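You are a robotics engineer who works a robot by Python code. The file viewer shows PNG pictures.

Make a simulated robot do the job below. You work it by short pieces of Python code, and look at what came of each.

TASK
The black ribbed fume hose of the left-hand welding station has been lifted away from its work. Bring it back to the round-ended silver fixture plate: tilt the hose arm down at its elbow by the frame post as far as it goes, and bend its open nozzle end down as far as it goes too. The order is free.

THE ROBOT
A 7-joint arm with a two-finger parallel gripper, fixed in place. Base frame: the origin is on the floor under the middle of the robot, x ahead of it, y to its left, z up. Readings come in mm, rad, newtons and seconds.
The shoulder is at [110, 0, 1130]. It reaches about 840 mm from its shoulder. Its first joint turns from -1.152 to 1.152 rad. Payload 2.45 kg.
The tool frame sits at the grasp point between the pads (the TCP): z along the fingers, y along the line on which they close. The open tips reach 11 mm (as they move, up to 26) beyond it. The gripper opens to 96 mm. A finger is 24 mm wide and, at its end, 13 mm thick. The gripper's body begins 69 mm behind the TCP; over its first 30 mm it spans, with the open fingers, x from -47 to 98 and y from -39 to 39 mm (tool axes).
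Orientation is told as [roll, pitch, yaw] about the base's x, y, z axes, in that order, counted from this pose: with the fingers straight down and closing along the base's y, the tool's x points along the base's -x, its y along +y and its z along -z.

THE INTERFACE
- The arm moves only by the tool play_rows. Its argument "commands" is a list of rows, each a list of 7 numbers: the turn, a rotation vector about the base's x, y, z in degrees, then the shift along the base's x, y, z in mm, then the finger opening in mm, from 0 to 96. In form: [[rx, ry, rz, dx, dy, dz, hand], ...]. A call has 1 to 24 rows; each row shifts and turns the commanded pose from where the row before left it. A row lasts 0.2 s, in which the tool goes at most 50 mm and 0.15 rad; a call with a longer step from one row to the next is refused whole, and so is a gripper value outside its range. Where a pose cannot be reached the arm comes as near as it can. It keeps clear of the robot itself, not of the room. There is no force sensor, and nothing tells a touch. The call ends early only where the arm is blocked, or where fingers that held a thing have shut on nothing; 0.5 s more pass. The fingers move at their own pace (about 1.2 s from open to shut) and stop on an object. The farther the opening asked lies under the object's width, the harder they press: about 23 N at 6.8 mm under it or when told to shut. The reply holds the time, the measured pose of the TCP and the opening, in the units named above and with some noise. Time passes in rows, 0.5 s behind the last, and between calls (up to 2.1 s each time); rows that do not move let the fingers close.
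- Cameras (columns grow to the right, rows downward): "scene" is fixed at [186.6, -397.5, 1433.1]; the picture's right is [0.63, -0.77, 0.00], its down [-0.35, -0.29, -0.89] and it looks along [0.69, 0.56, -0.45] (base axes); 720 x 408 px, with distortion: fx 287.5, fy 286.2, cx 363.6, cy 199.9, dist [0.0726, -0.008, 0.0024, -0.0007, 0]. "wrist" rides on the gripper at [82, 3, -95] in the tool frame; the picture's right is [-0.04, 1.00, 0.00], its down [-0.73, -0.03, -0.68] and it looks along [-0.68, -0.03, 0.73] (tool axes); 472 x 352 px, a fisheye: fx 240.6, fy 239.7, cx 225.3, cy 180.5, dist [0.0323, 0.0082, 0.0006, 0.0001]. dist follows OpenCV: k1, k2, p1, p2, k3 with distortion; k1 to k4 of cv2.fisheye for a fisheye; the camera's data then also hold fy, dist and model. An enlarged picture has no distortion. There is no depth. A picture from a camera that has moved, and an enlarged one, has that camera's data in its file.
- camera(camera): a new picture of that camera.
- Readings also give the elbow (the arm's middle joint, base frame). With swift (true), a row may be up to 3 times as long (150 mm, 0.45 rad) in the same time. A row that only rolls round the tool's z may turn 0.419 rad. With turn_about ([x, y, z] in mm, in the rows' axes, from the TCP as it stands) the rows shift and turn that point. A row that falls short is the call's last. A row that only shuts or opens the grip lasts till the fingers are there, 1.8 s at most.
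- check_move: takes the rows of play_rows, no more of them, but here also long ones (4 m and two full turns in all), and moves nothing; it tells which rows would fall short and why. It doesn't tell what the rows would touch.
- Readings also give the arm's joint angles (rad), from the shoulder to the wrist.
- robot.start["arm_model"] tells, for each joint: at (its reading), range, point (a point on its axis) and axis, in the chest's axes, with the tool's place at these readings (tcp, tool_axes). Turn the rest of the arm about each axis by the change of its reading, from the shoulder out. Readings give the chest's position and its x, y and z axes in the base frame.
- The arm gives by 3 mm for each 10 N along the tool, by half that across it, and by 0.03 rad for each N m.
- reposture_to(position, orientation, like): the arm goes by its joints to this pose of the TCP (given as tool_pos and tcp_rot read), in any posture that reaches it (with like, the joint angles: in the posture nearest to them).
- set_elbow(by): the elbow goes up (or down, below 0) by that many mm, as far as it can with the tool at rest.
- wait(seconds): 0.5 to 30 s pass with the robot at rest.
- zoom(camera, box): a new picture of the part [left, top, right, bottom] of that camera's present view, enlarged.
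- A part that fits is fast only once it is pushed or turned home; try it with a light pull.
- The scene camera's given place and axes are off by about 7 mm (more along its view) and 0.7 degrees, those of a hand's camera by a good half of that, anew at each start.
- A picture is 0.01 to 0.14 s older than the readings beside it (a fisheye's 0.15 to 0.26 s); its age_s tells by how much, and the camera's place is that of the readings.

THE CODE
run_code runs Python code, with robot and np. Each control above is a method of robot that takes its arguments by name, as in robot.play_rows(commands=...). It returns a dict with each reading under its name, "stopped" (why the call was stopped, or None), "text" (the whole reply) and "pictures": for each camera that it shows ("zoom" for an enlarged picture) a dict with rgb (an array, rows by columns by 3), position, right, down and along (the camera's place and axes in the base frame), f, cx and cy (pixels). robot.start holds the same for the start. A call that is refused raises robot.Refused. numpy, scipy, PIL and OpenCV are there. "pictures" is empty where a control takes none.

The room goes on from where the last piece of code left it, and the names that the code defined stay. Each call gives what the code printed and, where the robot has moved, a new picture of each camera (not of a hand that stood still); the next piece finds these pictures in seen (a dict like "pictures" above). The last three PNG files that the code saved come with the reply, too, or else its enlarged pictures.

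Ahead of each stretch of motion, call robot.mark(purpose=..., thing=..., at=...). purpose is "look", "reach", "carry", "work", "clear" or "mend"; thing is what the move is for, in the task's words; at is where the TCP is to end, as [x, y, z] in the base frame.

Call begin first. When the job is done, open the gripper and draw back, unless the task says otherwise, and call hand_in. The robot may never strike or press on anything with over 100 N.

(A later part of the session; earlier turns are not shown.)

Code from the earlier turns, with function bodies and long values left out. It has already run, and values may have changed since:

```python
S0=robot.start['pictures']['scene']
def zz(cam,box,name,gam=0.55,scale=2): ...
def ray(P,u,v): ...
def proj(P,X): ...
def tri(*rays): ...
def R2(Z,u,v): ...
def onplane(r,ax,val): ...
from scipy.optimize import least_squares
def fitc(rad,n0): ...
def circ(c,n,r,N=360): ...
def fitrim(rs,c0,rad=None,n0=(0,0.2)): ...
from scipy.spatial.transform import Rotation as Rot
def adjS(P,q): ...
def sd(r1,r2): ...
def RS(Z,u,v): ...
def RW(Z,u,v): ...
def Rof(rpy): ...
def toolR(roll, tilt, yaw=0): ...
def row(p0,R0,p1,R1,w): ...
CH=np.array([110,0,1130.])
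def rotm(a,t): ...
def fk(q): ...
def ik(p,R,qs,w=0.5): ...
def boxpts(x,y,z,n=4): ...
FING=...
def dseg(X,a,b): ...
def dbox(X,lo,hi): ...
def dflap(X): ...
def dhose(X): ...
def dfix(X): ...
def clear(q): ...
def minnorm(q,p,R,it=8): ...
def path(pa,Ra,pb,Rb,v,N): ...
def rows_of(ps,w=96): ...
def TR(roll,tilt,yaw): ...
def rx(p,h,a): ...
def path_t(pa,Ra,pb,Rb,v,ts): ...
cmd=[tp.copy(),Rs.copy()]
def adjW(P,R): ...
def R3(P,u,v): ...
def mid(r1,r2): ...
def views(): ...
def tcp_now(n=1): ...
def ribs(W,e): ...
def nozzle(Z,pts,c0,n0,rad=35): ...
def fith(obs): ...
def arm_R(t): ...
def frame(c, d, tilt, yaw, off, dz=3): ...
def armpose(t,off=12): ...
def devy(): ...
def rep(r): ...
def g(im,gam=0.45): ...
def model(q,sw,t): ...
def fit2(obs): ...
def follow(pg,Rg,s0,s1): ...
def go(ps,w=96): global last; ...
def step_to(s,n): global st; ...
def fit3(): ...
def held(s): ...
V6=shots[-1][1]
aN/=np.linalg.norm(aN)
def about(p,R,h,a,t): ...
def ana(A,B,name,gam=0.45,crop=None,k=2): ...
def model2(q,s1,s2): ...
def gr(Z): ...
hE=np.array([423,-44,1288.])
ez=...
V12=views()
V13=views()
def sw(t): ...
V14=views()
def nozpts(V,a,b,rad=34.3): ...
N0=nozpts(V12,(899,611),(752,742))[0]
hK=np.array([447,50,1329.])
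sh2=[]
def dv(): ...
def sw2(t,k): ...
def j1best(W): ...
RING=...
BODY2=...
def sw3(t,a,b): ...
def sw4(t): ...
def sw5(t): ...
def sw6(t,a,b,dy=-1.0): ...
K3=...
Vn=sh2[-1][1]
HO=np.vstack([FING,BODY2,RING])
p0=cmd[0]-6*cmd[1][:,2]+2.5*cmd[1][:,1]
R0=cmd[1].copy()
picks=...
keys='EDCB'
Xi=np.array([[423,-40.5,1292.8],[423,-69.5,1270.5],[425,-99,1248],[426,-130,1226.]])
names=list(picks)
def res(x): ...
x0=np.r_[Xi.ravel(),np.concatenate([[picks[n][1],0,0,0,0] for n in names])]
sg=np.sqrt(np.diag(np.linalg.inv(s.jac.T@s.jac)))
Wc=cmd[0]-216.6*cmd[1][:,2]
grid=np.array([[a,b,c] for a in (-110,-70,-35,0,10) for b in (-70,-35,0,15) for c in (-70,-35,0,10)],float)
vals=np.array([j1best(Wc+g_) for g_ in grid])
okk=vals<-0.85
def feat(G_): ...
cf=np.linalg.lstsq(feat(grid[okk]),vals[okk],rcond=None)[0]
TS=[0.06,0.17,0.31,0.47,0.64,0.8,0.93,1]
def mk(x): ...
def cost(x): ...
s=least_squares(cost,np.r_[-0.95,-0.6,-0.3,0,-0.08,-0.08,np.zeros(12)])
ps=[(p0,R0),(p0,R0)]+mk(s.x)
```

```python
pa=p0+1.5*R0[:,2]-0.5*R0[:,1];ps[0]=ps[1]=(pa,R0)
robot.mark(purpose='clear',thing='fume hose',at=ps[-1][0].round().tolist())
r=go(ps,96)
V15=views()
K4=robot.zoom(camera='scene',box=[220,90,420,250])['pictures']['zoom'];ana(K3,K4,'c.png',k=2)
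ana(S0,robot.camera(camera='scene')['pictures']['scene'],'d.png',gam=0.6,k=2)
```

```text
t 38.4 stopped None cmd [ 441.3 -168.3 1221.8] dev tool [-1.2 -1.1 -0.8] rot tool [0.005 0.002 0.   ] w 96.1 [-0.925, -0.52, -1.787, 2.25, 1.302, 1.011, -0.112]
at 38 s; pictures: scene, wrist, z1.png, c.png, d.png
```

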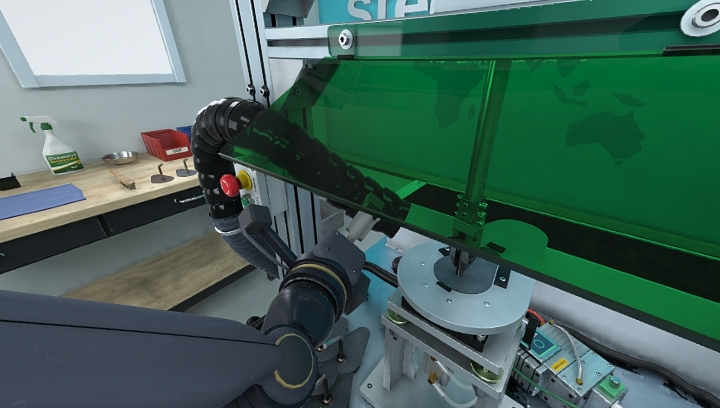

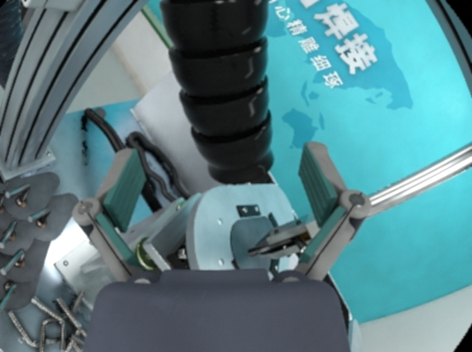

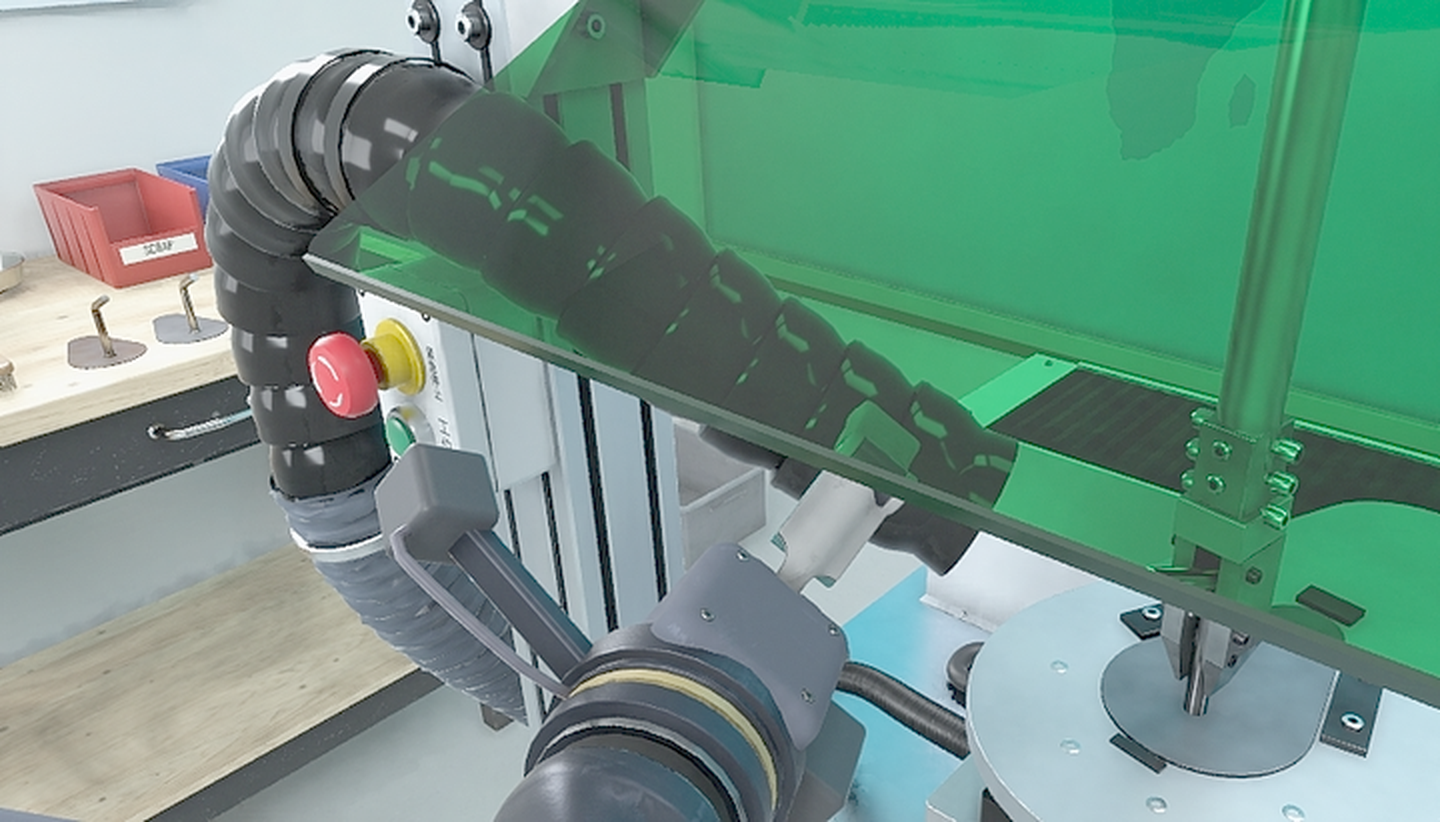

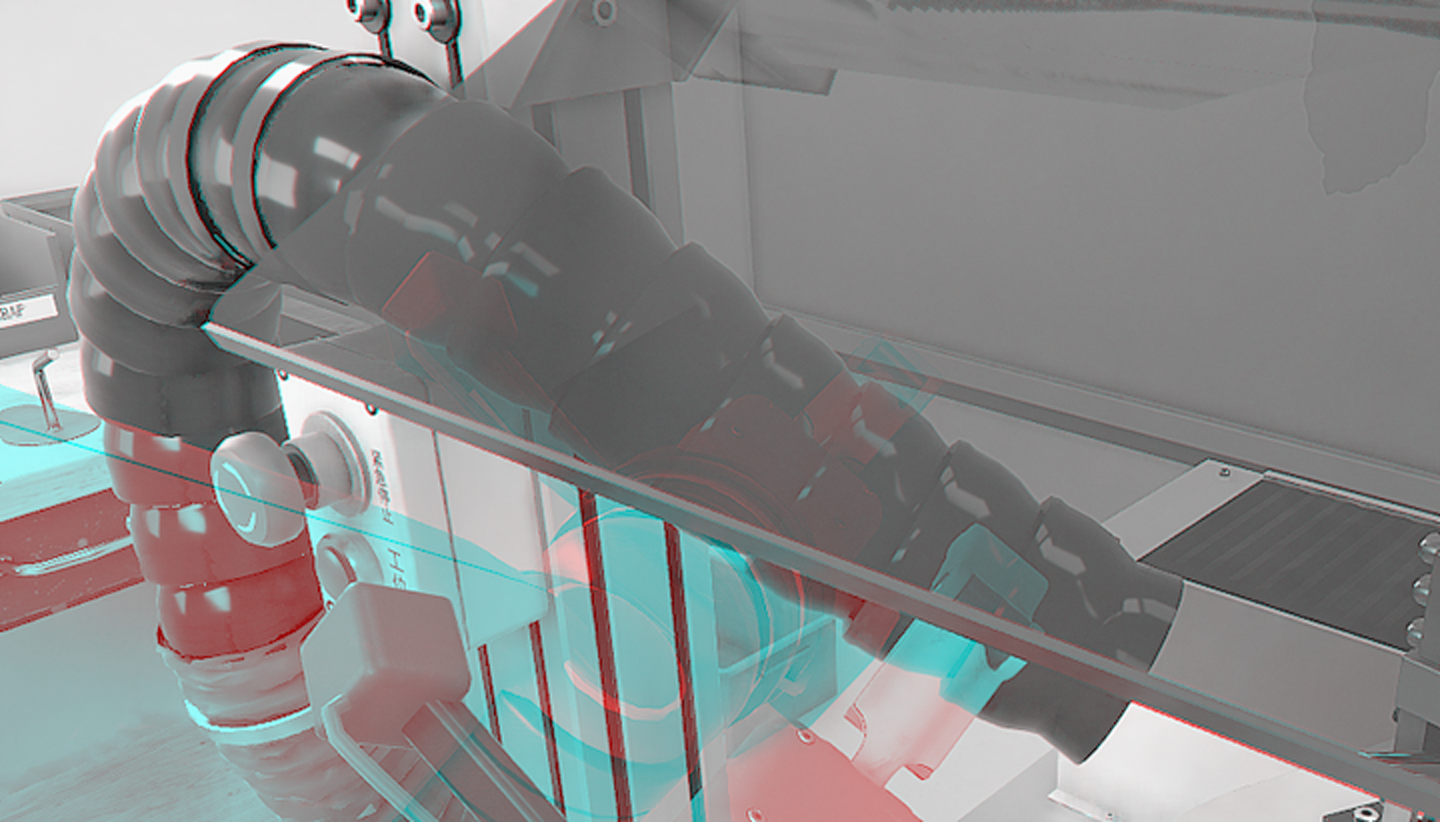

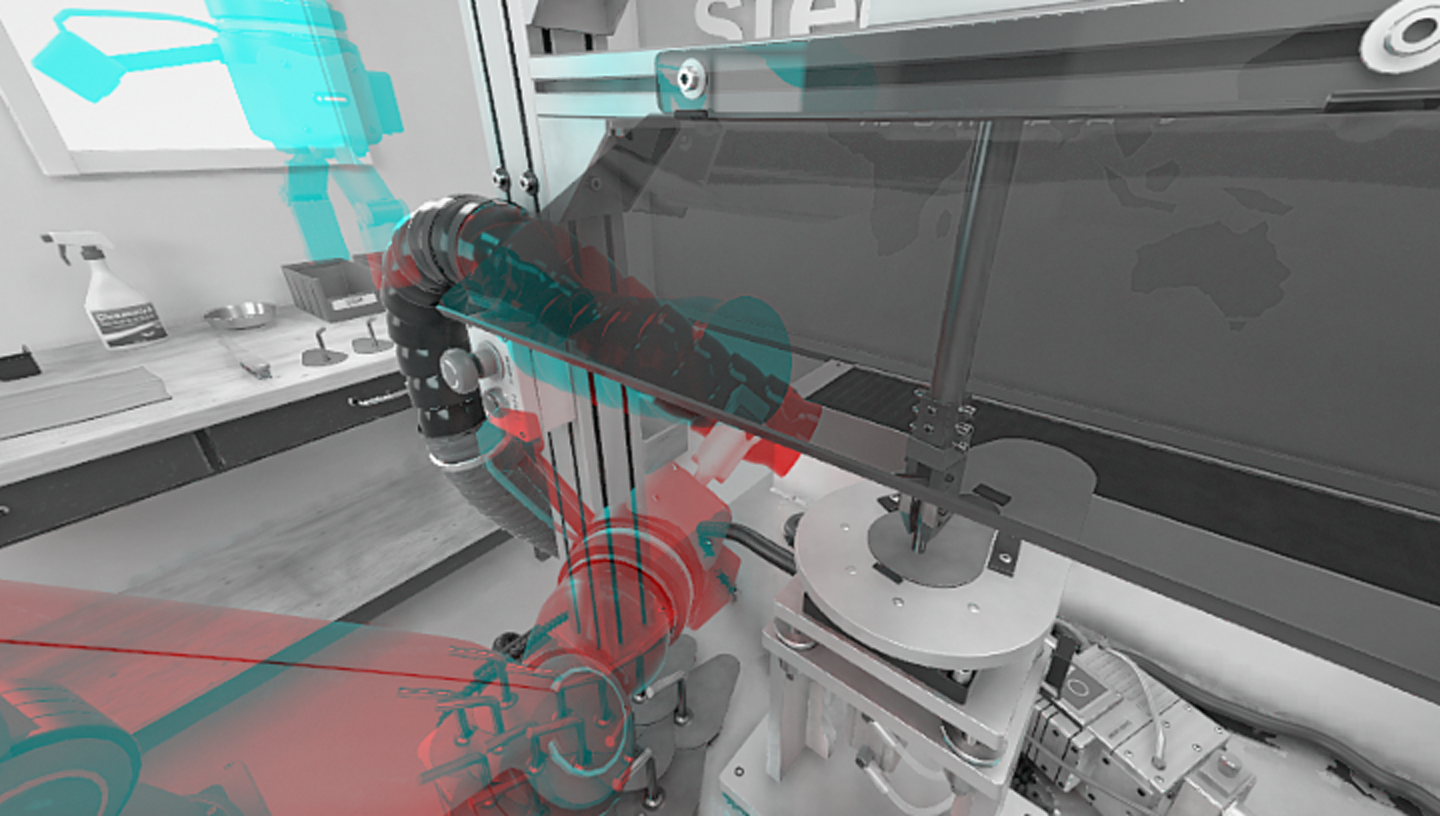

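Request:
hand_in()

```text
Handed in.
```

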